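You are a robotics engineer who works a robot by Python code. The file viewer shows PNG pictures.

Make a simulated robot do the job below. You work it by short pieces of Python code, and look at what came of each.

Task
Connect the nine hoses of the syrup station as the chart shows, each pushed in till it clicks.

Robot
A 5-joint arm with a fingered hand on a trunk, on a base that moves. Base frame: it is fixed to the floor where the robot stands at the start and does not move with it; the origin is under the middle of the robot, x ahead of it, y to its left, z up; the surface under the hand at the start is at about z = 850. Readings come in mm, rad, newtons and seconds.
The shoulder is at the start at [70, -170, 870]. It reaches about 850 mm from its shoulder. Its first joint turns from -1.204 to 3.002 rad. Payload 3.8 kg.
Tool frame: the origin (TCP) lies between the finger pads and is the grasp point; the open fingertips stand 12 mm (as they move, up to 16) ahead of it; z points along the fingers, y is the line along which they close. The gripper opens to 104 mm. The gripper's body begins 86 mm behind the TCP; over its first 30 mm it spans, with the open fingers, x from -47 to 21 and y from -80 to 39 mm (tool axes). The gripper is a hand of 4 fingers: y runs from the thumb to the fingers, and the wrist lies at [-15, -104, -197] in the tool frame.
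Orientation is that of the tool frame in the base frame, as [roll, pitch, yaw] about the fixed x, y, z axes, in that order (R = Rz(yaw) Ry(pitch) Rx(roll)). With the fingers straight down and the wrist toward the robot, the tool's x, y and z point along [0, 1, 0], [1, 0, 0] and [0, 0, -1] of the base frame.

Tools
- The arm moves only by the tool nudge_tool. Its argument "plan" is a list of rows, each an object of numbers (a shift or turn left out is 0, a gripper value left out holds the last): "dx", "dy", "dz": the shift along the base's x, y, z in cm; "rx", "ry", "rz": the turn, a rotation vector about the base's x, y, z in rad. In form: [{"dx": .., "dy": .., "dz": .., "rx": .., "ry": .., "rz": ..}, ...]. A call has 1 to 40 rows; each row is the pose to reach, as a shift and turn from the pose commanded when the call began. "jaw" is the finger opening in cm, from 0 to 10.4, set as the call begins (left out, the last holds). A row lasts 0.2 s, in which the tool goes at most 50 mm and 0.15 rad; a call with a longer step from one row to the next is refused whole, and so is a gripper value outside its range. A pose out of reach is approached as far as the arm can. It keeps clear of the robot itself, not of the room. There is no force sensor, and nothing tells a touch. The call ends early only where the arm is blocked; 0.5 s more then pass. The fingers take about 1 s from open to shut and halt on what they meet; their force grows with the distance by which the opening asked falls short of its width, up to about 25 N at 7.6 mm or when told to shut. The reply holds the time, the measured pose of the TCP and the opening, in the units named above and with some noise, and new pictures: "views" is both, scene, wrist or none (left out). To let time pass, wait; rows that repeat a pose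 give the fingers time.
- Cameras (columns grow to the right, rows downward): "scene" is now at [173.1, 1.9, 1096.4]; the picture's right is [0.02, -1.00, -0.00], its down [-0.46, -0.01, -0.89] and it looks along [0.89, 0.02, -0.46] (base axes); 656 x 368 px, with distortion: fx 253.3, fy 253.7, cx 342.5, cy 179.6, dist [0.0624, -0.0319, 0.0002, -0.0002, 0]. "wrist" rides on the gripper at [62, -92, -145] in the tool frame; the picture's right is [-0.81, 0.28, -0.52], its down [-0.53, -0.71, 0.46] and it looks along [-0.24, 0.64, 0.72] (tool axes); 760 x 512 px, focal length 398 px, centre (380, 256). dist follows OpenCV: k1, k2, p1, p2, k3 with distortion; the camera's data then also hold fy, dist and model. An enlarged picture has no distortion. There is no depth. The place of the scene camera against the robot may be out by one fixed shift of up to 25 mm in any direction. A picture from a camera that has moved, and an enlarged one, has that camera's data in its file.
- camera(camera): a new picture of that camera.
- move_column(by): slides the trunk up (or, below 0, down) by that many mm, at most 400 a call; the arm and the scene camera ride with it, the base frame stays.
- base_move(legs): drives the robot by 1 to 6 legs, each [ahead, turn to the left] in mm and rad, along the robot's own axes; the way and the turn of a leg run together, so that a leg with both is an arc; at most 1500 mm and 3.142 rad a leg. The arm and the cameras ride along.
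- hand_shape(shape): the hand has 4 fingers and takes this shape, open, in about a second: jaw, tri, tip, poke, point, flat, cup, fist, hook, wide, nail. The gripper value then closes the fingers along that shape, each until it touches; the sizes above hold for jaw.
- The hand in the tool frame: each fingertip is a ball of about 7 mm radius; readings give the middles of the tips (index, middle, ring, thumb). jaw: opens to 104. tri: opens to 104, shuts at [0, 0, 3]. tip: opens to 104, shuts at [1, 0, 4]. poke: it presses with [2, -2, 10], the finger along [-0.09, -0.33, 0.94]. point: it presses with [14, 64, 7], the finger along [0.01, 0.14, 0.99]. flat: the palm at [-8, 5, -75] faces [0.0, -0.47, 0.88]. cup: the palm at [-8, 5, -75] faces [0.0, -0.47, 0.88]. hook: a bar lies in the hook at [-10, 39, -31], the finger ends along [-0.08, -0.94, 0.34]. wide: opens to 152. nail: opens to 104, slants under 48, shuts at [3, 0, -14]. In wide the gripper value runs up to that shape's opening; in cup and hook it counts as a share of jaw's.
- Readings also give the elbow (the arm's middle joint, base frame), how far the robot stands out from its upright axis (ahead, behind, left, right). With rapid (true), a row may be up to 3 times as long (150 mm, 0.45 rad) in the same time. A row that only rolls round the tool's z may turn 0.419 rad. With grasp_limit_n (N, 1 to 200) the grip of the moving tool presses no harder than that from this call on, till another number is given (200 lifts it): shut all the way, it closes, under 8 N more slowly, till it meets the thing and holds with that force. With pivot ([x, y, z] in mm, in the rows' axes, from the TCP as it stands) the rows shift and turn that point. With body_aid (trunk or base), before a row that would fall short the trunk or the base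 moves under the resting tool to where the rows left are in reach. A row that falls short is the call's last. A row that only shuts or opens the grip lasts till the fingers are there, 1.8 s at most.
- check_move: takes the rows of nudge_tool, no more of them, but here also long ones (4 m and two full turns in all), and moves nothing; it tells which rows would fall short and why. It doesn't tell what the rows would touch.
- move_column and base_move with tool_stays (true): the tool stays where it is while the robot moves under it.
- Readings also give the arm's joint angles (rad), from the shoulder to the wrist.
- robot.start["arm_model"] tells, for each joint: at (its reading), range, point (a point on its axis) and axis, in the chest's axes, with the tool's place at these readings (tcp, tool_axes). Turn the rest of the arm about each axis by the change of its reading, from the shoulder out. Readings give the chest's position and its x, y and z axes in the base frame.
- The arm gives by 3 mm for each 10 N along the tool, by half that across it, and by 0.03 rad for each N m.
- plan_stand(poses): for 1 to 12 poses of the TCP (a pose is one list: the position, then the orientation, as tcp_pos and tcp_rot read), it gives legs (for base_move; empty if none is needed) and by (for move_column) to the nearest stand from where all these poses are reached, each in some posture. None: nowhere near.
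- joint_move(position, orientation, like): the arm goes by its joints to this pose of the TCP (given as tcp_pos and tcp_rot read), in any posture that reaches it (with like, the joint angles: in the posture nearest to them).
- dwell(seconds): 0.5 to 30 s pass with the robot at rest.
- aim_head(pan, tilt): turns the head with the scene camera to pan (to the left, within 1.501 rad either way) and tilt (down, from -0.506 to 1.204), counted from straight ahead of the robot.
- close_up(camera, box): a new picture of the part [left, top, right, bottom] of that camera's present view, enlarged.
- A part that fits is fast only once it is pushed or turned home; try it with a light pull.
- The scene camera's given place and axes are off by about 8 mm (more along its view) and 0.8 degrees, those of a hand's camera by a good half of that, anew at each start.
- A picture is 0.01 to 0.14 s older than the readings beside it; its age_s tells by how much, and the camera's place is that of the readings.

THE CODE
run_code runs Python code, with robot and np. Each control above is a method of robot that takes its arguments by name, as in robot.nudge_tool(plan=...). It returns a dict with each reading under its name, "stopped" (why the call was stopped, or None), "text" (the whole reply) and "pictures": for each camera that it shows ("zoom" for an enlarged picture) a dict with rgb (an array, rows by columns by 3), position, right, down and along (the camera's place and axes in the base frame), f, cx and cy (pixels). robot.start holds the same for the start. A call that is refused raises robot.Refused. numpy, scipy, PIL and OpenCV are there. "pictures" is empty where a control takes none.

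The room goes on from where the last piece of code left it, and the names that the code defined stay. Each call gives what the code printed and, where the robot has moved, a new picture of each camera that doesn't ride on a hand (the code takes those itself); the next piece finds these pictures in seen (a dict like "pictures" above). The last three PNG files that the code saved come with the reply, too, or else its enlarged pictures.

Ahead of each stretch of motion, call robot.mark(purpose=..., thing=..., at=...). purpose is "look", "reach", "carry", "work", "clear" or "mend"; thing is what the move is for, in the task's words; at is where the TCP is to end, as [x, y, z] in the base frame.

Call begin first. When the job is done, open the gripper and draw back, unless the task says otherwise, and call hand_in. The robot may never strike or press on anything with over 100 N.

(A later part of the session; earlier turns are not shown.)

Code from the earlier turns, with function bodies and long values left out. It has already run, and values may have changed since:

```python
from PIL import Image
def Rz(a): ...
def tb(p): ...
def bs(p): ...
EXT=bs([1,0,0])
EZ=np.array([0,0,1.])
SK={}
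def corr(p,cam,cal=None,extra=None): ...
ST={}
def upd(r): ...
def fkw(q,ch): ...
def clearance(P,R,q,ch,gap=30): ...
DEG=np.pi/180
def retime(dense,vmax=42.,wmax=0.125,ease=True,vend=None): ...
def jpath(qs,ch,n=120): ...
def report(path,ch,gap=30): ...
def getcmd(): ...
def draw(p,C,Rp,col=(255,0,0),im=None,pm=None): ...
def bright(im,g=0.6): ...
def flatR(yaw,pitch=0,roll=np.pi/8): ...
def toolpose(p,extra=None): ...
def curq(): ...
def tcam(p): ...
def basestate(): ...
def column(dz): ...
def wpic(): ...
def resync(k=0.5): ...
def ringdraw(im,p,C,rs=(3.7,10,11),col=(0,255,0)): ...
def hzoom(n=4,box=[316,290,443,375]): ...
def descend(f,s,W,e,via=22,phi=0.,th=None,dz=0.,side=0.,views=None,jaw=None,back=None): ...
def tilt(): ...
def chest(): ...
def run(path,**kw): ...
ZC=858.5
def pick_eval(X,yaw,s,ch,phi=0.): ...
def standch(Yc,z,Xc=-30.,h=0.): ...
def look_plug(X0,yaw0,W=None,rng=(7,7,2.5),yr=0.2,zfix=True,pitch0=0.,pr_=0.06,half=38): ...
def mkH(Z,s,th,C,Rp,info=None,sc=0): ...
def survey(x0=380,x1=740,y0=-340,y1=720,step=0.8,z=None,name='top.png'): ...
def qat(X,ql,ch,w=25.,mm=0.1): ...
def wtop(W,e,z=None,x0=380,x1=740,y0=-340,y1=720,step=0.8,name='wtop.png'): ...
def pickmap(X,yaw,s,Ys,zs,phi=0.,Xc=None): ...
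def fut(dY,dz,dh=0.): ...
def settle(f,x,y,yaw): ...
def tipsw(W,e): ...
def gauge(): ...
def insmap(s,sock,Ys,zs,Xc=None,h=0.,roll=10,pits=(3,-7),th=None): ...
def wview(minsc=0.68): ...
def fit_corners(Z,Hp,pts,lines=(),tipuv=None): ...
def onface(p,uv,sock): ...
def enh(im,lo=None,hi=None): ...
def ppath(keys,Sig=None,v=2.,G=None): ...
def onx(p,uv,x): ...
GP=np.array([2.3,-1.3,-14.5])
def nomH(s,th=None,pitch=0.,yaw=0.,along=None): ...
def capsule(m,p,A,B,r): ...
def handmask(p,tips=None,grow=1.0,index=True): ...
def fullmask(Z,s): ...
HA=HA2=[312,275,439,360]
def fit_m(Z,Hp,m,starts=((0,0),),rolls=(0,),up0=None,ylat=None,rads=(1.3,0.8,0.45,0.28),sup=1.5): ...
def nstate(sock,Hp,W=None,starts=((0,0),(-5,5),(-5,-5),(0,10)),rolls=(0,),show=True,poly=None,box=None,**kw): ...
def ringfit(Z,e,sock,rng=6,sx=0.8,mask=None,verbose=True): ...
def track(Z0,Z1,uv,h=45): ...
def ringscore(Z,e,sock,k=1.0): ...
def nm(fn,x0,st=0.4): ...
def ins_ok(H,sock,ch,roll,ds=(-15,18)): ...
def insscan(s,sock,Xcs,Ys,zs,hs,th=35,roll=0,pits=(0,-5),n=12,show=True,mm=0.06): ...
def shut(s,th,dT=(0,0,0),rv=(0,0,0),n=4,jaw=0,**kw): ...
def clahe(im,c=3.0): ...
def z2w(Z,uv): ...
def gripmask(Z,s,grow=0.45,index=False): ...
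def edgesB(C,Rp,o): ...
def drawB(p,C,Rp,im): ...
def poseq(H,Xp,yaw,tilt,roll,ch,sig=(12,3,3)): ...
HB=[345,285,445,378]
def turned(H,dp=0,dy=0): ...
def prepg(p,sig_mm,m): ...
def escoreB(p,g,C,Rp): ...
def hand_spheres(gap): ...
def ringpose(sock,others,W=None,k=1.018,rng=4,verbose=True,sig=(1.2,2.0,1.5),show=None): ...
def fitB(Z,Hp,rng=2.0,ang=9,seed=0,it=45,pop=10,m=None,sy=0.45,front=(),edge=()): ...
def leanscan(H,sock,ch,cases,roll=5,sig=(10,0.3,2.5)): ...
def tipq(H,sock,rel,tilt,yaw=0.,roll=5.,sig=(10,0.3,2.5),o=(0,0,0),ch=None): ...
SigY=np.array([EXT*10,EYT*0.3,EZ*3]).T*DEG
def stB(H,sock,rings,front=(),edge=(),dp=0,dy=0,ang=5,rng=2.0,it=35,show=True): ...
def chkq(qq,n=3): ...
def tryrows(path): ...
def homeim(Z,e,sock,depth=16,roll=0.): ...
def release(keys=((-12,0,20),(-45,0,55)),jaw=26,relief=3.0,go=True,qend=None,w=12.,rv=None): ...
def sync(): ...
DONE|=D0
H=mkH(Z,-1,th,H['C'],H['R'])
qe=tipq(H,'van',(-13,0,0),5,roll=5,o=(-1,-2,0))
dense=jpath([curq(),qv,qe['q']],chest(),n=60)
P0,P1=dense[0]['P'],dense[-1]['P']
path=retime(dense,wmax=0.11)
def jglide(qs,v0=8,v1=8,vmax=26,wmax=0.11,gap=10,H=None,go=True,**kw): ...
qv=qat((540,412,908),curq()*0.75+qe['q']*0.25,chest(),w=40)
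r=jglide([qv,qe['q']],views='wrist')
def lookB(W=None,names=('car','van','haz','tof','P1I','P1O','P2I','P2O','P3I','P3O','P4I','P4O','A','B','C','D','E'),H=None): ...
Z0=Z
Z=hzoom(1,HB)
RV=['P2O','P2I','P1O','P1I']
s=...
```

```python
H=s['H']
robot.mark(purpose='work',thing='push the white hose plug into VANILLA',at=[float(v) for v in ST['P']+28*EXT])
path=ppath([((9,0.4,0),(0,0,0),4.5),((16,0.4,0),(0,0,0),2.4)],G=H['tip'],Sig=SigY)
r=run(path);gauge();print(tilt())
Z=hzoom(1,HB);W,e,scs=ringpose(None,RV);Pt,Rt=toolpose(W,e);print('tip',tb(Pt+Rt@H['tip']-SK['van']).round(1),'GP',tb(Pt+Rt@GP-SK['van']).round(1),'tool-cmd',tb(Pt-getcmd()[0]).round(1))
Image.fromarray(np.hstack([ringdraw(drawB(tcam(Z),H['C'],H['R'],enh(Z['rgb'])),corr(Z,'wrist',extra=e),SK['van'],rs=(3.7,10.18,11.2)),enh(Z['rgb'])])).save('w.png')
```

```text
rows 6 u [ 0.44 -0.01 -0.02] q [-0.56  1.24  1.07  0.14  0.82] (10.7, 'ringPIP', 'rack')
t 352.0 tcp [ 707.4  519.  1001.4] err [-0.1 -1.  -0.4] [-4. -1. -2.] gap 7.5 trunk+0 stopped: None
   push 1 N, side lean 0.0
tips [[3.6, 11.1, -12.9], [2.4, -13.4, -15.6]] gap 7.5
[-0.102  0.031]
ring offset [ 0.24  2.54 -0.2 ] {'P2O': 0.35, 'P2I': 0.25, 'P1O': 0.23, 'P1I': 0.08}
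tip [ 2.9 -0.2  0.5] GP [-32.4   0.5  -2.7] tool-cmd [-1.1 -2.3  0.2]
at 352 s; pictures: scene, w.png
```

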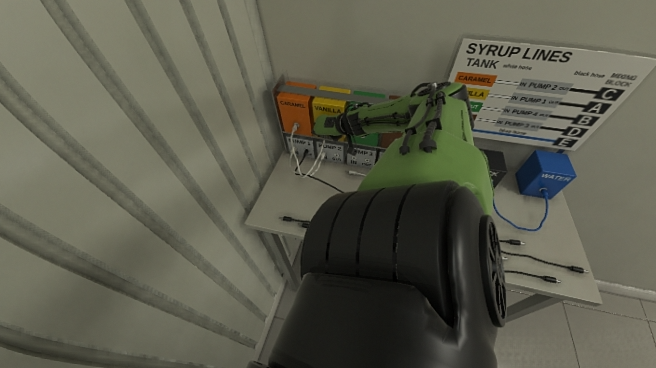

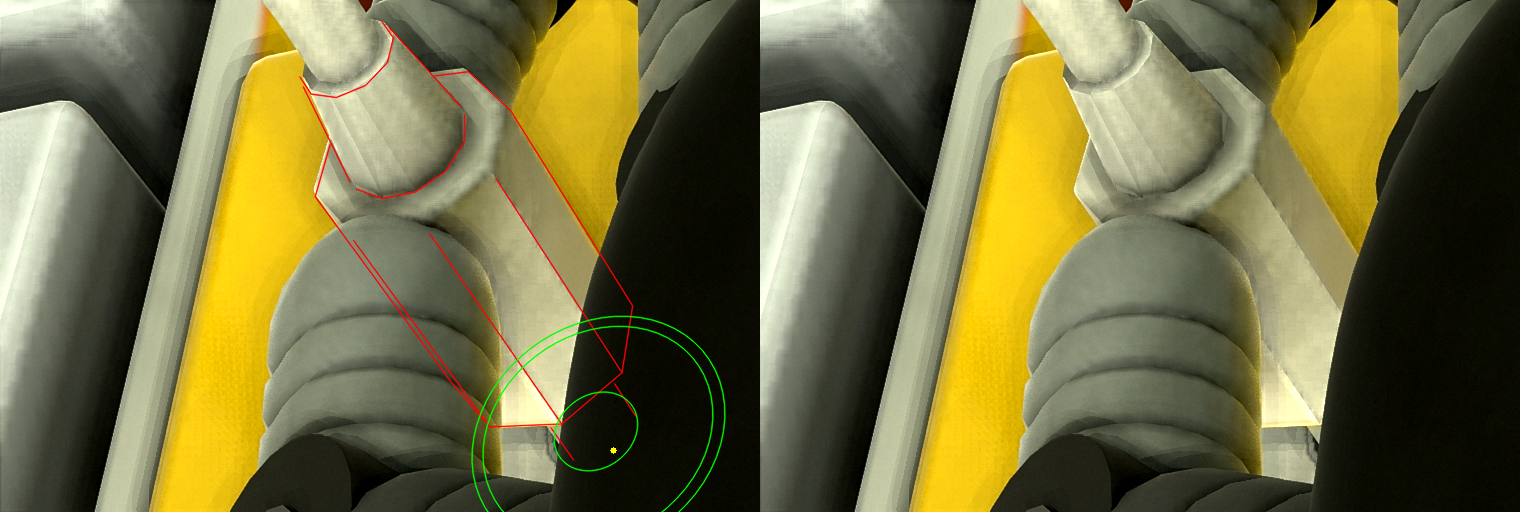

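```python
path=ppath([((8,-0.3,0),(0,-4,0),3.0),((19,-1.8,0),(0,-9,0),3.0)],Sig=SigY)
r=run(path);gauge();print(tilt())
Z=hzoom(1,HB);W,e,scs=ringpose(None,RV);Pt,Rt=toolpose(W,e);print('GP',tb(Pt+Rt@GP-SK['van']).round(1),'tool-cmd',tb(Pt-getcmd()[0]).round(1))
Image.fromarray(np.hstack([homeim(Z,e,'van'),enh(Z['rgb'])])).save('w.png')
```

```text
rows 8 u [-0.37  0.01  0.02] q [-0.5   1.21  1.06  0.04  0.63] (-1.8, 'ringPIP', 'rack')
t 353.8 tcp [ 719.   521.  1003.3] err [-9.1  3.4  0.1] [ 5.  1. 14.] gap 9.1 trunk+0 stopped: None
   push 26 N, side lean -0.2
tips [[3.6, 10.0, -13.9], [6.6, -13.0, -17.2]] gap 9.1
[-3.508 -0.193]
ring offset [ 0.02  1.39 -0.28] {'P2O': 0.35, 'P2I': 0.25, 'P1O': 0.24, 'P1I': 0.16}
GP [-22.5   2.6  -3.2] tool-cmd [-10.1   1.9  -0.3]
at 354 s; pictures: scene, w.png
```

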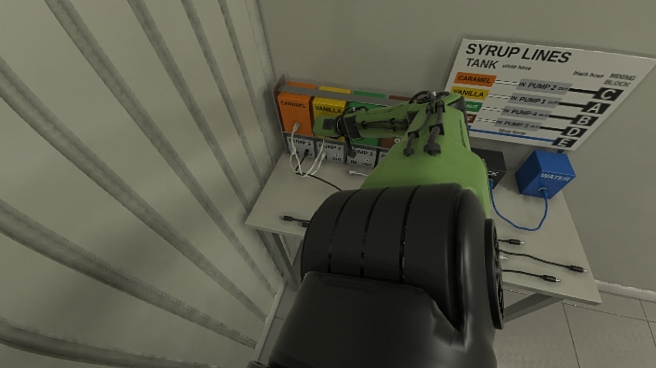

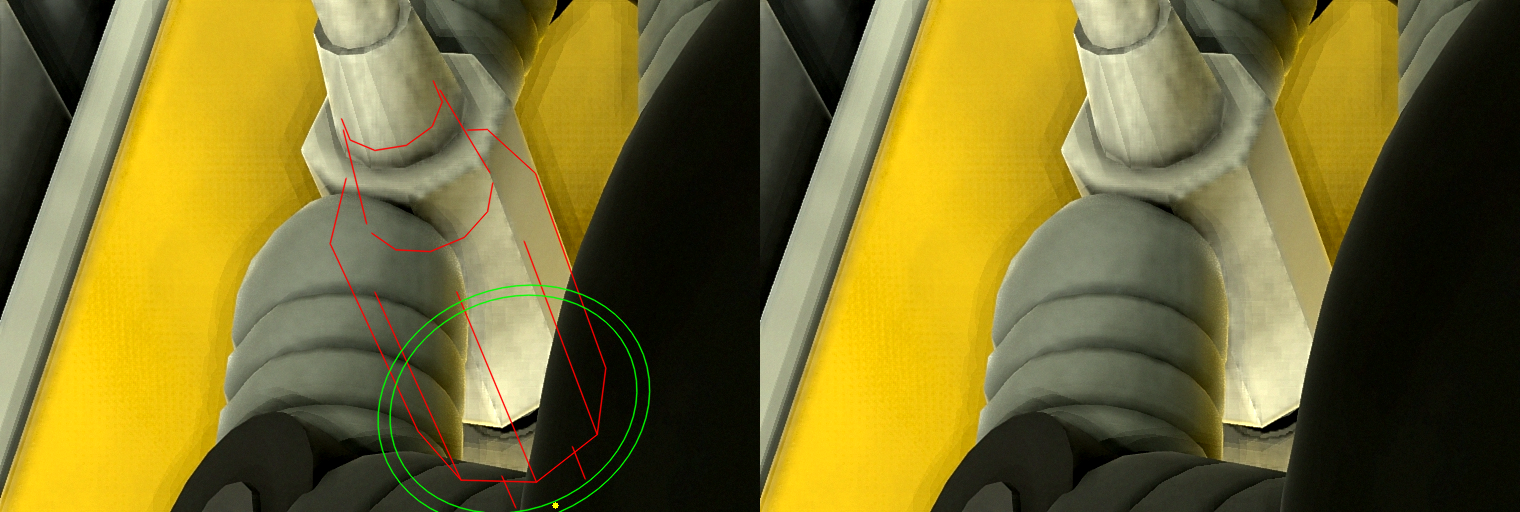

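```python
path=ppath([((-1.5,-3.2,0.3),(0,0,0),1.8),((2.0,-3.4,0.3),(0,0,0),1.8)],Sig=SigY)
r=run(path);gauge();print(tilt())
def chkB(sock,rings):
    Z=hzoom(1,HB);W,e,scs=ringpose(None,rings);Pt,Rt=toolpose(W,e);print('GP',tb(Pt+Rt@GP-SK[sock]).round(1),'tool-cmd',tb(Pt-getcmd()[0]).round(1))
    Image.fromarray(np.hstack([homeim(Z,e,sock),enh(Z['rgb'])])).save('w.png')
chkB('van',RV)
```

```text
rows 5 u [-0.04  0.    0.  ] q [-0.51  1.21  1.06  0.04  0.63] (-3.8, 'ringPIP', 'rack')
t 355.2 tcp [ 723.8  518.5 1005. ] err [-6.2  4.3  1.5] [ 3.  2. 15.] gap 8.2 trunk+0 stopped: None
   push 16 N, side lean 0.8
tips [[4.8, 11.3, -13.0], [5.7, -13.4, -17.1]] gap 8.2
[-2.148  0.827]
ring offset [0.44 1.81 0.45] {'P2O': 0.34, 'P2I': 0.25, 'P1O': 0.22, 'P1I': 0.07}
GP [-16.9  -0.1  -3. ] tool-cmd [-6.6  2.6 -0.4]
at 355 s; pictures: scene, w.png
```

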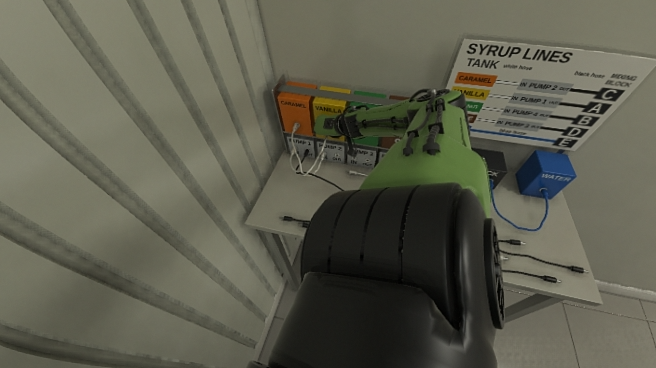

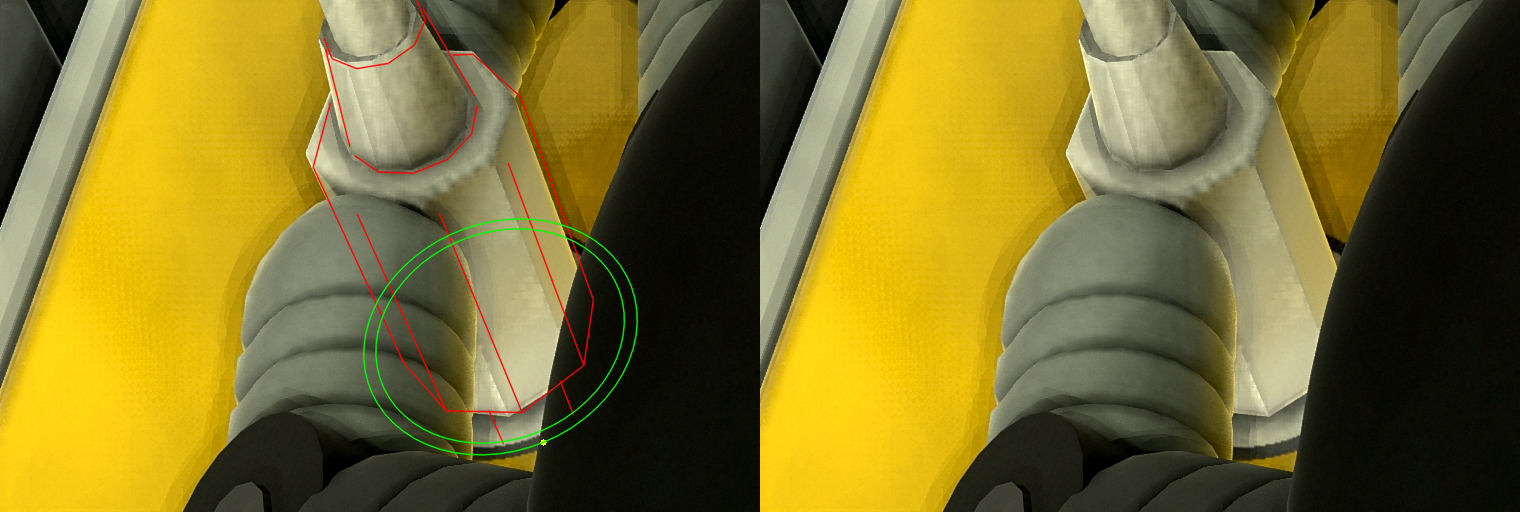

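```python
r=run(ppath([((2.0,-0.3,0),(0,0,0),2)],Sig=SigY))
Z0=hzoom(1,HB)
robot.mark(purpose='work',thing='try the white hose plug in VANILLA with a light pull',at=[float(v) for v in ST['P']-3*EXT])
r=run(ppath([((-12.5,6,0),(0,0,0),3.8)],Sig=SigY));gauge()
Z1=hzoom(1,HB);Image.fromarray(np.hstack([enh(Z0['rgb']),enh(Z1['rgb'])])).save('z.png')
```

```text
rows 2 u [ 0.01 -0.   -0.  ] q [-0.5   1.21  1.05  0.05  0.63] (-5.8, 'ringPIP', 'rack')
t 355.9 tcp [ 724.   518.5 1005. ] err [-8.1  4.5  1.5] [ 2.  3. 14.] gap 8.2 trunk+0 stopped: None
   push 16 N, side lean 1.0
rows 4 u [-0.15  0.    0.  ] q [-0.54  1.24  1.12 -0.02  0.65] (-2.7, 'ringPIP', 'rack')
t 357.2 tcp [ 720.4  518.6 1004.2] err [ 0.8 -1.1  0.8] [-1. -3.  2.] gap 7.1 trunk+0 stopped: None
   push -8 N, side lean 0.0
tips [[2.7, 11.1, -13.3], [3.4, -13.1, -16.7]] gap 7.1
at 357 s; pictures: scene, z.png
```

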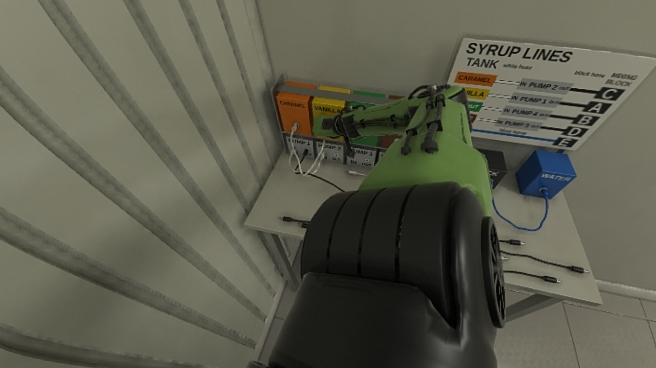

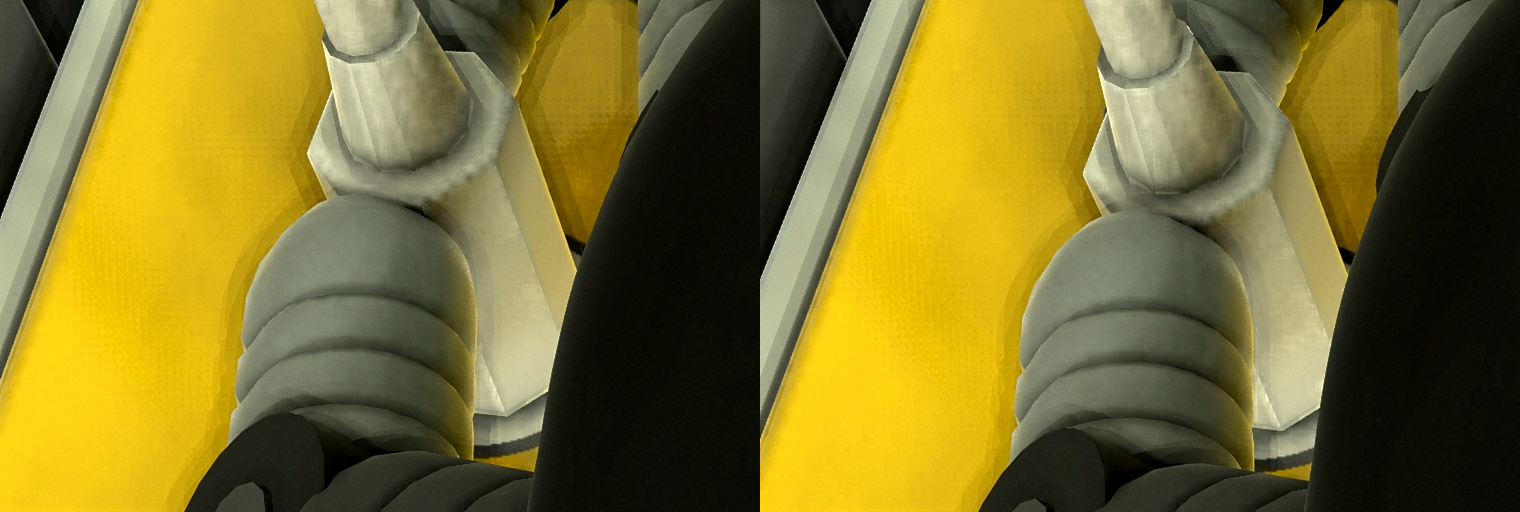

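```python
DONE.add('van')
robot.mark(purpose='clear',thing='white hose plug in VANILLA',at=[float(v) for v in bs([625,470,1055])])
qe=qat((625,465,1060),np.array([-0.3,1.0,1.4,-1.0,1.1]),chest());print(qe.round(2))
p_=release(keys=((-12,0,18),(-45,-10,40)),qend=qe,relief=1.5,go=False)
```

```text
[-0.47  1.17  1.72 -1.47  1.03]
rows 9 min clear (16.9, 'ringPIP', 'rack') min margin 0.52
   [ 710.  518. 1013.] [-0.52  1.22  1.11 -0.02  0.63] theta 40 [-0.03  1.    0.06] (3.2, 'midKn', 'plugvan')
   [ 708.  518. 1018.] [-0.56  1.26  1.16 -0.08  0.67] theta 40 [-0.02  1.    0.04] (7.8, 'midKn', 'plugvan')
   [ 703.  518. 1026.] [-0.61  1.31  1.26 -0.23  0.73] theta 42 [ 0.03  1.   -0.01] (12.8, 'ringPIP', 'rack')
   [ 698.  518. 1031.] [-0.63  1.33  1.33 -0.38  0.76] theta 44 [ 0.1   0.99 -0.03] (16.9, 'ringPIP', 'rack')
   [ 693.  517. 1036.] [-0.62  1.33  1.4  -0.53  0.78] theta 45 [ 0.18  0.98 -0.03] (21.8, 'ringPIP', 'rack')
   [ 685.  515. 1042.] [-0.61  1.32  1.46 -0.68  0.8 ] theta 46 [ 0.26  0.96 -0.02] (28.0, 'ringPIP', 'rack')
   [ 676.  512. 1048.] [-0.59  1.31  1.53 -0.84  0.82] theta 45 [ 0.35  0.94 -0.  ] (35.1, 'thDist', 'bootvan')
   [ 665.  507. 1053.] [-0.56  1.28  1.59 -0.99  0.86] theta 43 [0.45 0.89 0.03] (37.8, 'idxDIP', 'bootvan')
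   [ 652.  499. 1056.] [-0.53  1.25  1.64 -1.14  0.91] theta 41 [0.55 0.83 0.07] (38.0, 'idxDIP', 'bootvan')
   [ 641.  487. 1057.] [-0.5   1.21  1.68 -1.29  0.96] theta 37 [0.65 0.75 0.1 ] (40.9, 'idxDIP', 'bootvan')
   [ 630.  472. 1058.] [-0.48  1.18  1.71 -1.42  1.01] theta 34 [0.74 0.66 0.13] (46.9, 'idxDIP', 'bootvan')
   [ 626.  466. 1058.] [-0.47  1.17  1.72 -1.47  1.03] theta 32 [0.77 0.63 0.14] (50.0, 'idxDIP', 'bootvan')
every row is in reach
at 357 s; pictures: scene
```

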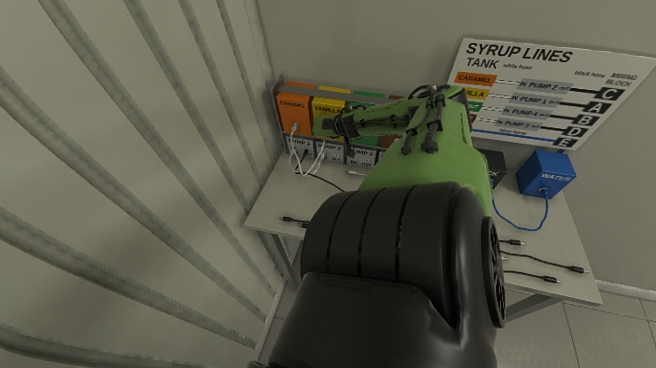

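```python
r=release(keys=((-12,0,18),(-45,-10,40)),qend=qe,relief=1.5);sync()
W,e=wview(0.65);Image.fromarray(bright(W['rgb'])).save('w.png');tiles=survey()
print('pick');pickmap([650,90],-75*DEG,-1,np.arange(-300,1,30),np.arange(1300,1461,30))
print('A');insmap(-1,'A',np.arange(-300,1,30),np.arange(1280,1461,30),roll=-3,pits=(-12,5),th=33*DEG)
```

```text
rows 9 min clear (16.9, 'ringPIP', 'rack') min margin 0.52
t 360.9 tcp [ 636.5  457.9 1051.3] err [ 0.4 -0.3  0.9] [-6. -4.  1.] gap 26.4 trunk+0 stopped: None
   push -0 N, side lean -0.1
cmd drift [-0.2  0.1 -0. ]
W114  P2O:0.79(1.0,-0.8) P3I:0.81(0.8,-0.6) P3O:0.78(0.6,-0.6) P4I:0.84(0.2,-0.6)
W114 rings 4 extra [ 0.2 -0.7 -0.7  0.6 -1.  -0.1] cost 1.4
survey rings 2 [-0.8 -2.1 -0.6  0.4 -0.3  0.4] pixel->table: X=740-0.8*v, Y=720-0.8*u
pick
      -300 -270 -240 -210 -180 -150 -120  -90  -60  -30    0
 1300    .  3.7  0.1  1.6  8.0    .    .    .    .    .    .
 1330    .  8.5  1.8  0.0  2.7  9.5    .    .    .    .    .
 1360    .    .  6.3  1.1  0.1  3.0  9.0    .    .    .    .
 1390    .    .    .  5.7  1.0  0.1  2.2  6.7    .    .    .
 1420    .    .    .    .  6.6  1.7  0.0  0.8  3.3  7.0    .
 1450    .    .    .    .    .    .  3.9  0.9  0.0  0.5  1.6
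A
         -300    -270    -240    -210    -180    -150    -120     -90     -60     -30       0
 1280       .       .       .       .       .       .       .       .       .       .       .
 1310       .       .       .       .       .       .       .       .       .       .       .
 1340       .       .       .       .       .       .       .       .       .       .       .
 1370       .       .       .       .       .       .       .       .       .       .       .
 1400       .       .       .       .       .       .       .       .       .       .       .
 1430       .       .       .       .       .       .       .       .       .       .       .
 1460       .       .       .       .       .       .       .       .       .       .       .
at 361 s; pictures: scene, w.png, top.png
```

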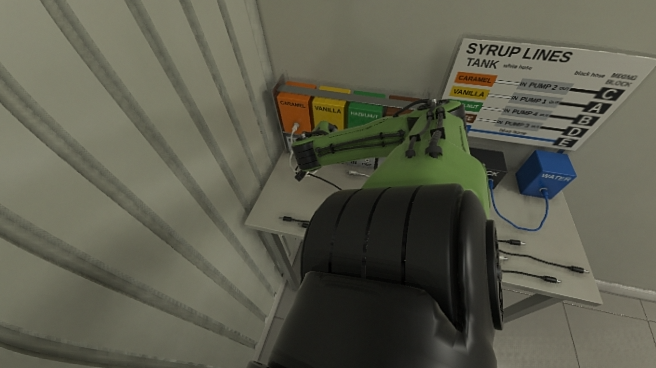

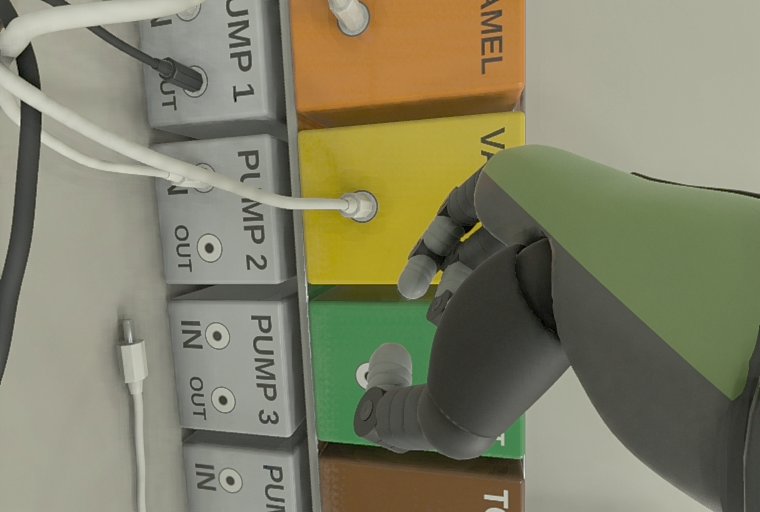

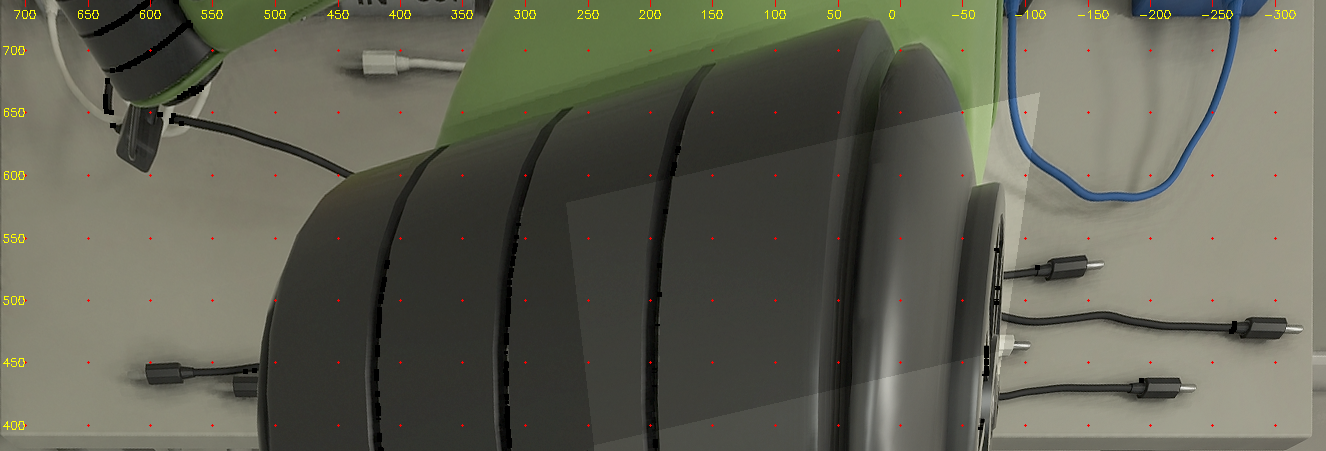

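```python
Hn_=nomH(-1,20*DEG)
for dh in (0,5):
  for dY in (-420,-390,-360,-330):
    for dz in (-140,-110,-80,-50):
        ch=fut(dY,dz,dh*DEG);a=pick_eval([650,90],-75*DEG,-1,ch)
        print(dh,dY,dz,tb(ch[0]).round(0),None if a is None else (float(a['th']),a['dev'][1:].tolist()),leanscan(Hn_,'A',ch,((4,0),(4,8),(18,19))))
```

```text
0 -420 -140 [ -75. -182. 1297.] (33.2, [0.0, -0.0]) none | r 26 y-4.7 q3 0.69 m 0.65 cl 10 | r 18 y-2.2 q3 0.76 m 0.73 cl  5
0 -420 -110 [ -75. -182. 1327.] (30.2, [-0.2, 0.2]) none | none | none
0 -420 -80 [ -75. -182. 1357.] (26.9, [-0.5, 0.5]) none | none | none
0 -420 -50 [ -75. -182. 1387.] None none | none | none
0 -390 -140 [ -72. -152. 1297.] (37.7, [0.3, -0.4]) r 27 y-5.3 q3 0.64 m 0.61 cl  4 | r 16 y-1.2 q3 0.83 m 0.70 cl 11 | r  7 y-0.1 q3 0.95 m 0.66 cl  4
0 -390 -110 [ -72. -152. 1327.] (34.4, [0.1, -0.1]) none | none | r 15 y-2.1 q3 0.71 m 0.68 cl  4
0 -390 -80 [ -72. -152. 1357.] (30.9, [-0.2, 0.1]) none | none | none
0 -390 -50 [ -72. -152. 1387.] (27.1, [-0.5, 0.4]) none | none | none
0 -360 -140 [ -70. -122. 1297.] (42.0, [0.6, -0.7]) r 17 y-2.1 q3 0.74 m 0.65 cl  5 | r  2 y 0.2 q3 0.98 m 0.41 cl 10 | r -4 y 0.1 q3 1.07 m 0.41 cl  3
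0 -360 -110 [ -70. -122. 1327.] (38.5, [0.4, -0.4]) none | r 16 y-1.7 q3 0.74 m 0.71 cl 10 | r  5 y-0.0 q3 0.89 m 0.66 cl  4
0 -360 -80 [ -70. -122. 1357.] (34.8, [0.2, -0.1]) none | none | none
0 -360 -50 [ -70. -122. 1387.] (30.8, [-0.2, 0.1]) none | none | none
0 -330 -140 [ -67.  -92. 1297.] None r  4 y 0.1 q3 0.85 m 0.39 cl  5 | none | none
0 -330 -110 [ -67.  -92. 1327.] (42.4, [0.8, -0.5]) r 18 y-4.0 q3 0.64 m 0.60 cl  4 | r  4 y 0.0 q3 0.89 m 0.49 cl 10 | r -4 y 0.2 q3 1.02 m 0.46 cl  3
0 -330 -80 [ -67.  -92. 1357.] (38.4, [0.5, -0.2]) none | none | r  4 y 0.0 q3 0.80 m 0.70 cl  4
0 -330 -50 [ -67.  -92. 1387.] (34.2, [0.1, -0.0]) none | none | none
5 -420 -140 [ -57. -182. 1297.] (40.5, [0.5, -0.6]) r 15 y-1.0 q3 0.76 m 0.62 cl  5 | r  3 y 0.1 q3 0.97 m 0.42 cl 10 | r -2 y 0.1 q3 1.05 m 0.44 cl  3
5 -420 -110 [ -57. -182. 1327.] (37.1, [0.3, -0.3]) none | r 14 y-0.8 q3 0.77 m 0.71 cl 11 | r  5 y-0.0 q3 0.89 m 0.67 cl  4
5 -420 -80 [ -57. -182. 1357.] (33.4, [0.0, -0.0]) none | none | r 12 y-1.3 q3 0.63 m 0.59 cl  4
5 -420 -50 [ -57. -182. 1387.] (29.3, [-0.3, 0.3]) none | none | none
5 -390 -140 [ -55. -153. 1297.] (45.1, [0.8, -0.9]) r  3 y 0.2 q3 0.86 m 0.36 cl  5 | none | none
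5 -390 -110 [ -55. -153. 1327.] (41.4, [0.6, -0.6]) r 17 y-1.9 q3 0.65 m 0.62 cl  5 | r  4 y 0.0 q3 0.90 m 0.48 cl 10 | r -3 y 0.1 q3 1.00 m 0.48 cl  3
5 -390 -80 [ -55. -153. 1357.] (37.5, [0.4, -0.3]) none | r 15 y-1.6 q3 0.64 m 0.61 cl 10 | r  4 y 0.1 q3 0.81 m 0.70 cl  4
5 -390 -50 [ -55. -153. 1387.] (33.3, [0.0, -0.0]) none | none | none
5 -360 -140 [ -54. -123. 1297.] None none | none | none
5 -360 -110 [ -54. -123. 1327.] (45.5, [1.0, -0.7]) r  7 y-0.2 q3 0.76 m 0.48 cl  5 | r -6 y 0.3 q3 1.00 m 0.25 cl 10 | r-10 y 0.0 q3 1.08 m 0.28 cl  2
5 -360 -80 [ -54. -123. 1357.] (41.4, [0.7, -0.4]) none | r  6 y-0.0 q3 0.79 m 0.56 cl 10 | r -3 y 0.2 q3 0.93 m 0.53 cl  3
5 -360 -50 [ -54. -123. 1387.] (36.9, [0.4, -0.1]) none | none | r  4 y 0.1 q3 0.67 m 0.64 cl  4
5 -330 -140 [ -53.  -93. 1297.] None none | none | none
5 -330 -110 [ -53.  -93. 1327.] None r -4 y 0.6 q3 0.85 m 0.26 cl  5 | none | r-19 y-0.2 q3 1.13 m 0.02 cl  1
5 -330 -80 [ -53.  -93. 1357.] (45.0, [1.1, -0.4]) r 12 y-2.0 q3 0.58 m 0.54 cl  5 | r -3 y 0.3 q3 0.90 m 0.38 cl 10 | r -9 y 0.2 q3 1.01 m 0.38 cl  2
5 -330 -50 [ -53.  -93. 1387.] (40.3, [0.8, -0.2]) none | r 10 y-1.3 q3 0.57 m 0.54 cl 10 | r -4 y 0.3 q3 0.81 m 0.60 cl  3
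at 361 s; pictures: none, as the robot has not moved
```

```python
for Xc in (-20,):
  for Yc in (-230,-200,-170):
    for z in (1300,1330,1360,1390):
        ch=standch(Yc,z,Xc,0);a=pick_eval([650,90],-75*DEG,-1,ch)
        print(Xc,Yc,z,None if a is None else (float(a['th']),a['dev'][1:].tolist()),leanscan(Hn_,'A',ch,((4,0),(4,8),(18,19))))
def legs_pred(legs):
    X,Y,h=basestate();out=[];ch0=chest();B0=bs([X,Y,0]);h0=h
    for d,dh in legs:
        for t in np.linspace(0,1,6)[1:]:
            hh=h+dh*t/2;x=X-np.sin(hh)*d*t*np.sinc(dh*t/2/np.pi);y=Y+np.cos(hh)*d*t*np.sinc(dh*t/2/np.pi);M=Rz(h+dh*t-h0)
            out.append((bs([x,y,0])+M@(ch0[0]-B0),M@ch0[1]))
        X,Y,h=x,y,h+dh
    q=curq();print('end',np.round([X,Y,h/DEG],1),'tcp',tb(fkw(q,out[-1])[0]).round(0),min(clearance(*fkw(q,c),q,c,26) for c in out));return out[-1]
def legs(L):
    r=robot.base_move(legs=[[float(a),float(b)] for a,b in L]);upd(r);resync();sync()
    print('t %.1f'%ST['t'],'base',np.round(basestate(),3),'tcp',tb(ST['P']).round(1),r['stopped']);return r
L=[(-215,13*DEG),(-215,-8*DEG)];legs_pred(L);
```

```text
-20 -230 1300 (34.2, [0.1, -0.1]) r 15 y-0.5 q3 0.97 m 0.61 cl  5 | r  8 y-0.1 q3 1.11 m 0.52 cl 11 | r  4 y 0.0 q3 1.16 m 0.57 cl  4
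-20 -230 1330 (31.2, [-0.2, 0.1]) r 23 y-1.5 q3 0.78 m 0.75 cl  5 | r 15 y-0.4 q3 0.96 m 0.72 cl 11 | r  8 y-0.1 q3 1.03 m 0.74 cl  4
-20 -230 1360 (27.9, [-0.5, 0.3]) none | r 21 y-1.6 q3 0.74 m 0.70 cl 11 | r 11 y-0.4 q3 0.85 m 0.82 cl  5
-20 -230 1390 (24.3, [-0.9, 0.5]) none | none | r 16 y-2.5 q3 0.59 m 0.56 cl  4
-20 -200 1300 (38.7, [0.4, -0.4]) r  3 y 0.1 q3 1.05 m 0.35 cl  5 | none | r -5 y-0.1 q3 1.24 m 0.32 cl  3
-20 -200 1330 (35.4, [0.2, -0.1]) r 15 y-0.5 q3 0.90 m 0.63 cl  5 | r  7 y-0.0 q3 1.06 m 0.53 cl 11 | r  1 y 0.1 q3 1.12 m 0.58 cl  4
-20 -200 1360 (31.9, [-0.1, 0.1]) r 23 y-2.4 q3 0.67 m 0.63 cl  5 | r 13 y-0.5 q3 0.88 m 0.73 cl 11 | r  5 y 0.0 q3 0.98 m 0.74 cl  4
-20 -200 1390 (28.2, [-0.5, 0.2]) none | r 20 y-2.7 q3 0.62 m 0.58 cl 10 | r  9 y-0.3 q3 0.77 m 0.73 cl  4
-20 -170 1300 (43.1, [0.8, -0.6]) none | none | none
-20 -170 1330 (39.5, [0.6, -0.3]) r  6 y-0.0 q3 0.99 m 0.43 cl  5 | r -2 y 0.1 q3 1.14 m 0.32 cl 10 | r -5 y 0.0 q3 1.20 m 0.40 cl  3
-20 -170 1360 (35.8, [0.3, -0.1]) r 16 y-0.8 q3 0.78 m 0.68 cl  5 | r  6 y-0.0 q3 0.99 m 0.56 cl 11 | r -1 y 0.1 q3 1.07 m 0.59 cl  4
-20 -170 1390 (31.8, [-0.1, 0.0]) none | r 13 y-0.7 q3 0.76 m 0.72 cl 11 | r  3 y 0.1 q3 0.90 m 0.75 cl  4
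end [ -20.4 -192.    -0.1] tcp [ 634.   88. 1050.] (62.0, 'idxDIP', 'bootvan')
at 361 s; pictures: none, as the robot has not moved
```

```python
THING='black hose plug from PUMP 1 OUT to A'
robot.mark(purpose='reach',thing=THING,at=[float(v) for v in bs([640,90,ZC+60])])
legs(L);column(-95);sync()
W,e=wview(0.65);Image.fromarray(bright(W['rgb'])).save('w.png');wtop(W,e,x0=480,x1=740,y0=-100,y1=400,step=0.4);tiles=survey()
```

```text
cmd drift [ 1.2  0.6 -0.2]
t 364.2 base [ -16.317 -191.191    0.006] tcp [ 634.    92.9 1051.1] None
t 365.9 chest z 1342.1 tcp [632.8  94.2 957.1] tcp-cmd (array([-1.2,  0.4,  1.6]), array([-2., -0., -1.])) None
cmd drift [-0.2  0.2 -0.2]
W116  tof:0.80(0.6,-0.8) P4O:0.80(0.6,-0.6) A:0.78(0.6,-0.4) B:0.78(0.6,-0.4) C:0.79(0.4,-0.2) D:0.82(0.4,-0.2)
W116 rings 6 extra [ 1.4 -1.4 -0.6 -0.2 -0.4  0.2] cost 1.4
survey rings 10 [-0.4 -1.1 -0.7  1.3 -0.6  0.4] pixel->table: X=740-0.8*v, Y=720-0.8*u
at 366 s; pictures: scene, w.png, wtop.png, top.png
```

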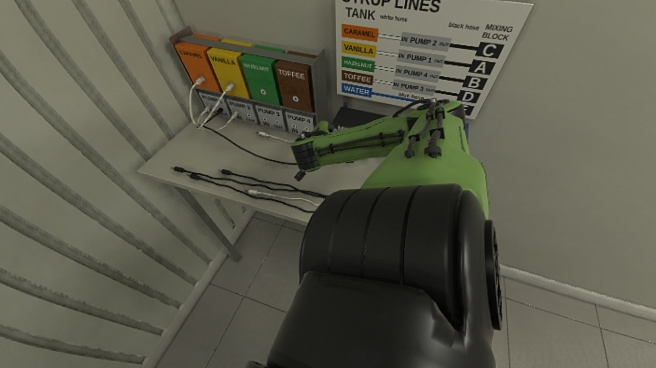

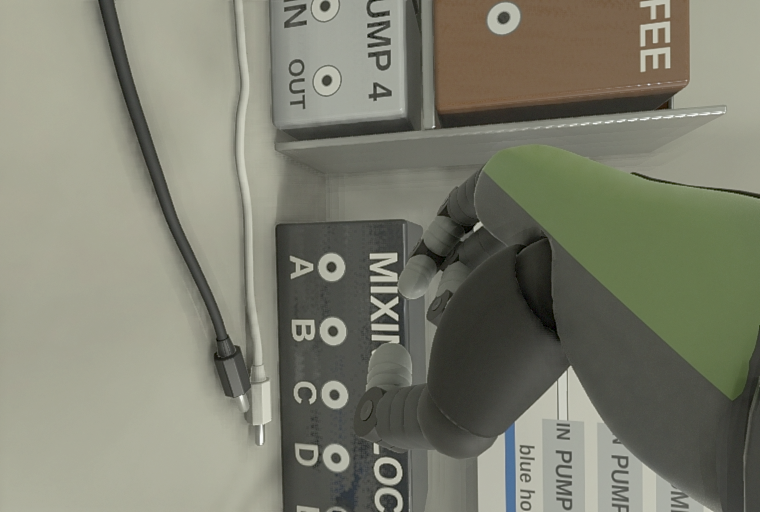

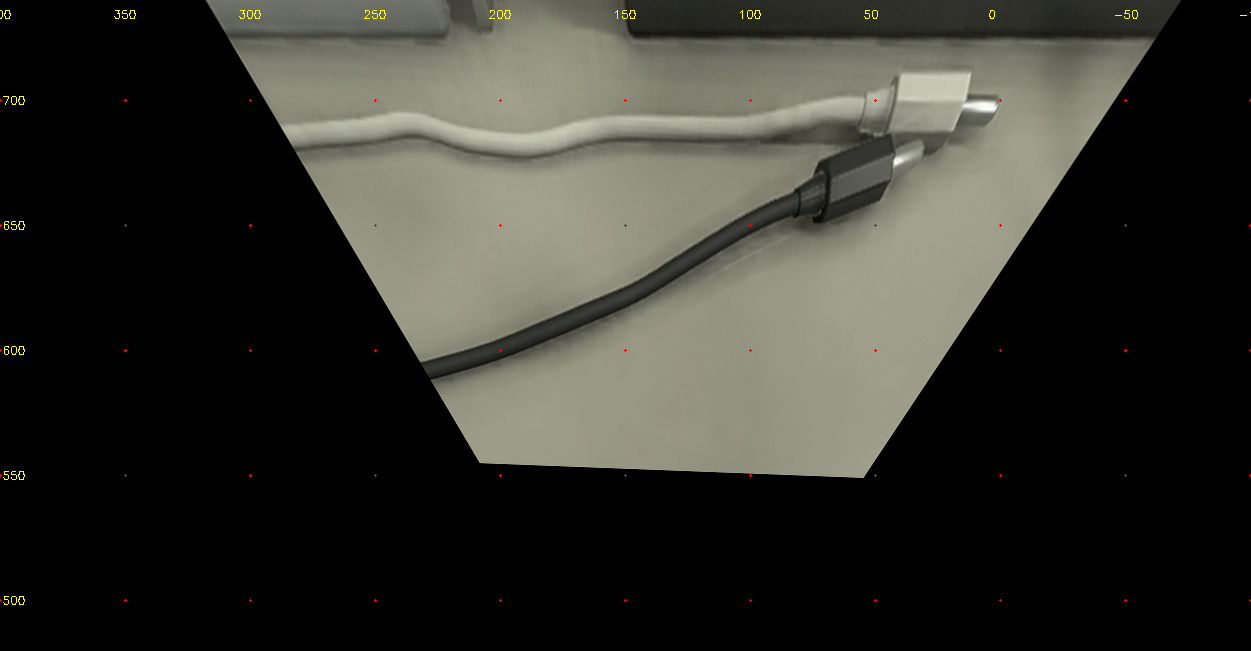

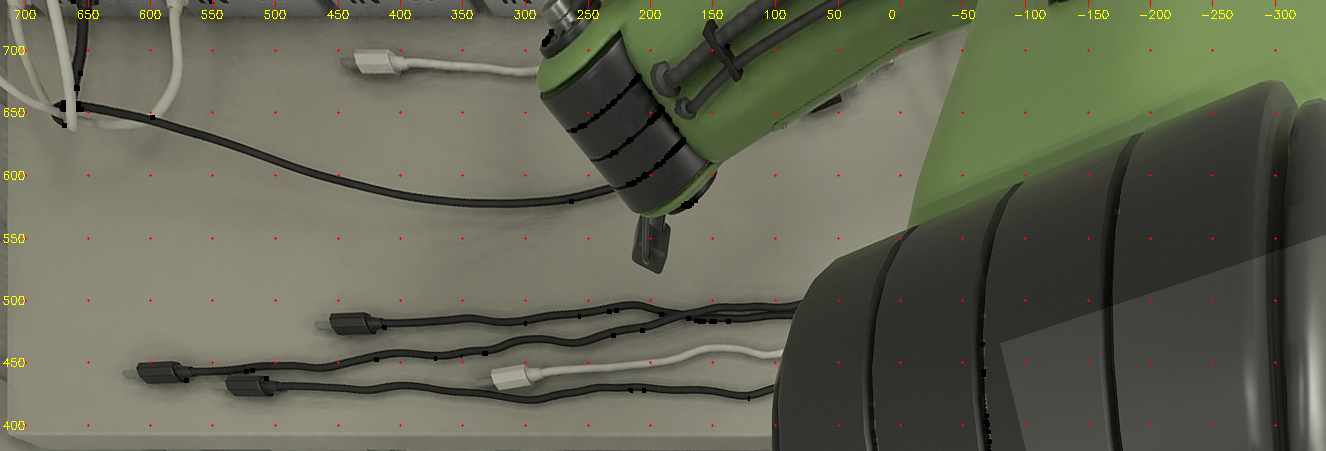

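```python
f=look_plug([664,62],-70*DEG,W=W,half=30);Image.fromarray(np.hstack([f['im'],enh(f['Z']['rgb'])])).save('z.png')
X=tb(f['C']);yaw=f['yaw'];print(pick_eval(X,yaw,-1,chest()))
for ph in (0,1.5,3):print(ph,pick_eval(X,yaw,-1,chest(),ph*DEG))
```

```text
W118  tof:0.80(0.6,-0.8) P4O:0.80(0.6,-0.6) A:0.78(0.6,-0.4) B:0.78(0.6,-0.4) C:0.79(0.4,-0.2) D:0.82(0.4,-0.2)
W118 rings 6 extra [ 1.4 -1.4 -0.6 -0.2 -0.4  0.2] cost 1.4
plug at [664.6  61.  857.8] yaw -68.6 pitch 0.7 roll 7.1 score 1.44
{'cost': np.float64(6.399355269269073), 'th': np.float64(40.3), 'dev': array([-7.3,  0.7, -0.3]), 'q': array([-0.09,  0.88,  1.13, -1.34,  0.91]), 'cl': (4.1, 'thDist', 'table')}
0 {'cost': np.float64(6.399355269269073), 'th': np.float64(40.3), 'dev': array([-7.3,  0.7, -0.3]), 'q': array([-0.09,  0.88,  1.13, -1.34,  0.91]), 'cl': (4.1, 'thDist', 'table')}
1.5 {'cost': np.float64(4.447141875288257), 'th': np.float64(39.0), 'dev': array([-6. ,  0.6, -0.2]), 'q': array([-0.12,  0.89,  1.15, -1.33,  0.95]), 'cl': (3.3, 'thDist', 'table')}
3 {'cost': np.float64(2.725329442933779), 'th': np.float64(37.7), 'dev': array([-4.7,  0.5, -0.2]), 'q': array([-0.15,  0.89,  1.18, -1.31,  1.  ]), 'cl': (2.6, 'thDist', 'table')}
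at 366 s; pictures: z.png
```

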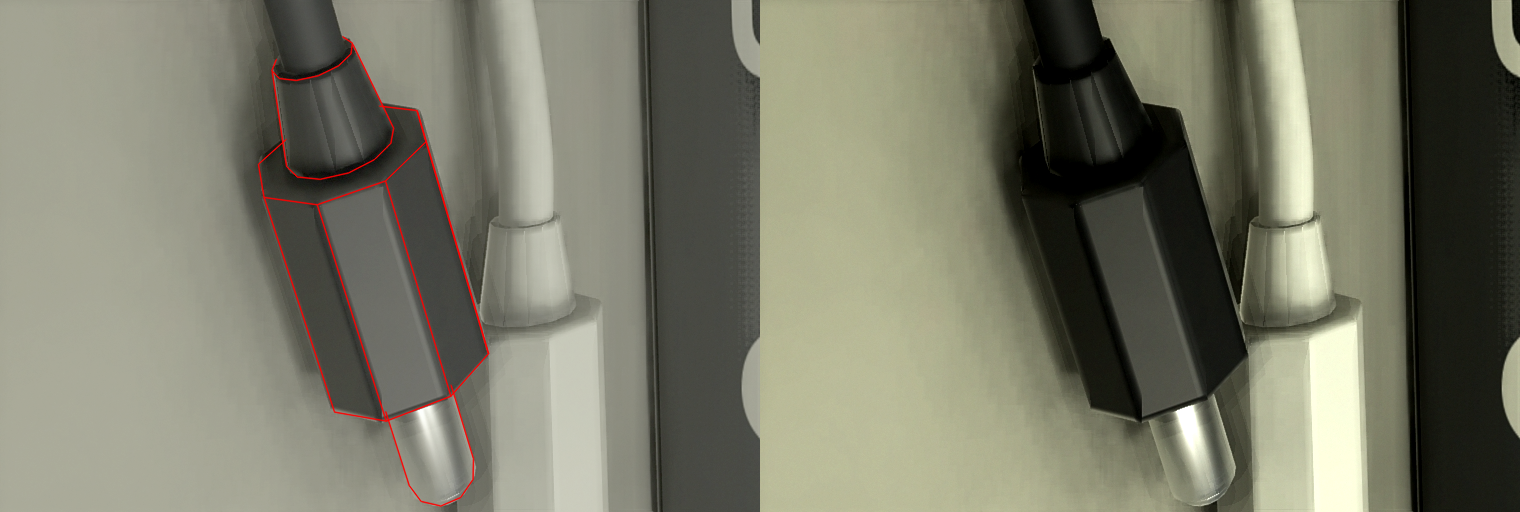

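```python
settle(f,X[0]+0.0,X[1]+0.4,yaw)
robot.mark(purpose='reach',thing=THING,at=[float(v) for v in f['C']-12*EZ])
th,r=descend(f,-1,f['W'],f['e'],via=25,dz=0.7,phi=2.3*DEG,th=35*DEG,side=-0.3,jaw=23)
def atplug(f,s,roll=None):
    W,e=wview(0.62);tp=tipsw(W,e);d=tb(f['R'][:,0]);l=np.cross([0,0,1],d);l/=np.linalg.norm(l);C=tb(f['C'])
    print('tips rel plug (along,left,z):',[np.round([(t-C)@d,(t-C)@l,t[2]-C[2]],1).tolist() for t in tp]);gauge()
    Z=hzoom(1,HB if s<0 else HA);R=f['R'] if 'roll' not in f else flatR(f['yaw'],np.arcsin(f['R'][2,0]),f['roll'])
    Image.fromarray(np.hstack([bright(W['rgb']),draw(corr(Z,'wrist',extra=e),f['C'],R,im=enh(Z['rgb']))])).save('w.png');return W,e
W,e=atplug(f,-1)
```

```text
theta 38.3 dev [-3.3  0.4 -0.1] off [-0.1 -1.3  0.8] q [-0.12  0.89  1.16 -1.32  0.97]
rows 7 min clear (2.9, 'thDist', 'table') min margin 0.55
t 367.9 tcp [667.2  58.5 850.2] err [-0.6 -0.3  1.7] [-3.  0. -0.] gap 23.3 trunk+0 stopped: None
   push 1 N, side lean 0.0
W119 
W119 rings 0 extra [-0.1  0.1 -0.4 -0.  -0.1  0.2] cost 0.0
tips rel plug (along,left,z): [[-6.3, 20.2, 1.5], [-6.9, -17.8, 0.4]]
tips [[2.0, 19.1, -13.9], [2.0, -18.9, -14.8]] gap 23.3
at 368 s; pictures: scene, w.png
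```

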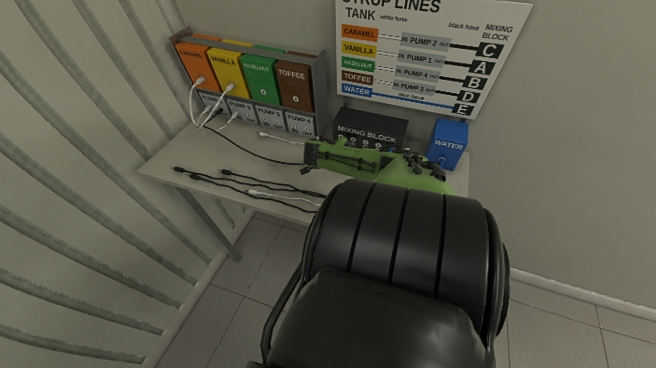

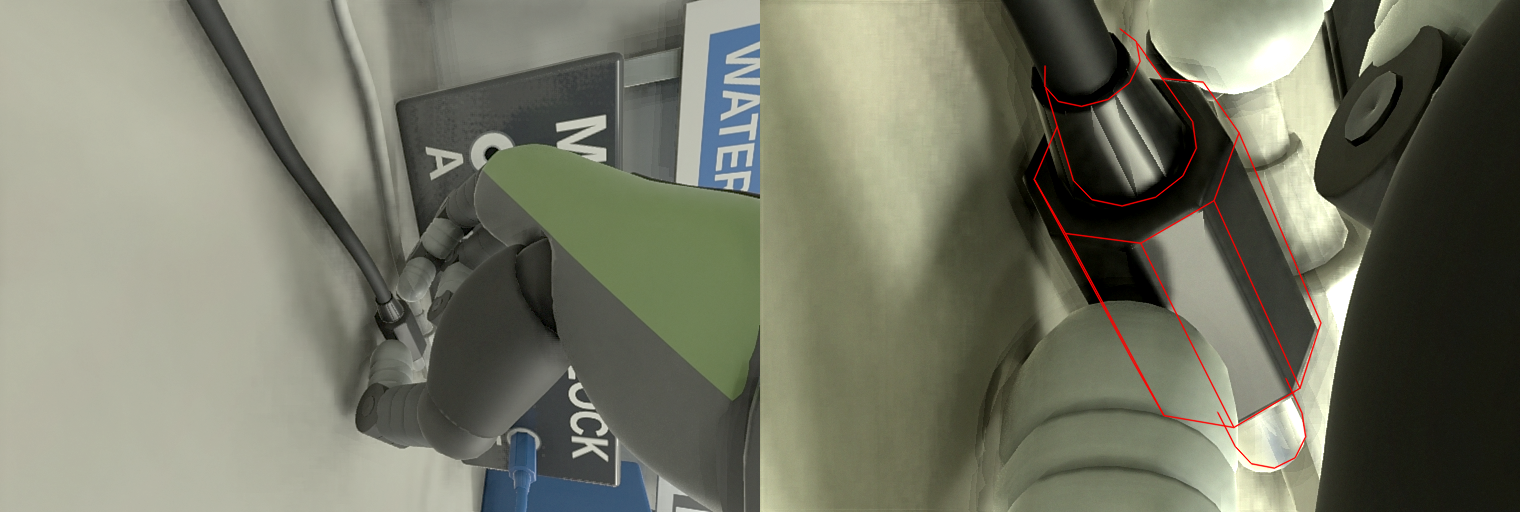

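```python
Z=shut(-1,th,dT=(-0.8,-0.3,-1.4))
def nomHH(Z,s,th,**kw):
    h=nomH(s,th,**kw);return mkH(Z,s,th,h['C'],h['R'])
H=fitB(Z,nomHH(Z,-1,th),ang=8,rng=2.5);Image.fromarray(np.hstack([H['im'],clahe(Z['rgb'])])).save('w.png')
```

```text
u [ 0.2 -0.   0. ]
t 369.6 tcp [665.6  58.3 850. ] err [-1.3 -0.2  2.9] [ 1. -2. -2.] gap 10.9 trunk+0 stopped: None
   push 6 N, side lean 0.0
tips [[2.5, 11.8, -13.9], [2.0, -14.2, -14.8]] gap 10.9
others [(16.4, [-24.5, -2.5, 6.0]), (16.4, [-24.4, -2.5, 5.9]), (16.4, [-24.4, -2.5, 5.9]), (14.0, [-24.4, -0.8, 7.3])]
in hand: along,side,up [ 4.75  0.15 -0.35] pitch,yaw,roll [ -1.7  -2.6 -21.2] merit 16.4 tip [-24.5  -2.5   6. ]
tips rel. plug (along, side, up): index [-5.1 12.7 -0.1] thumb [ -4.1 -13.2   0.9]
at 370 s; pictures: scene, w.png
```

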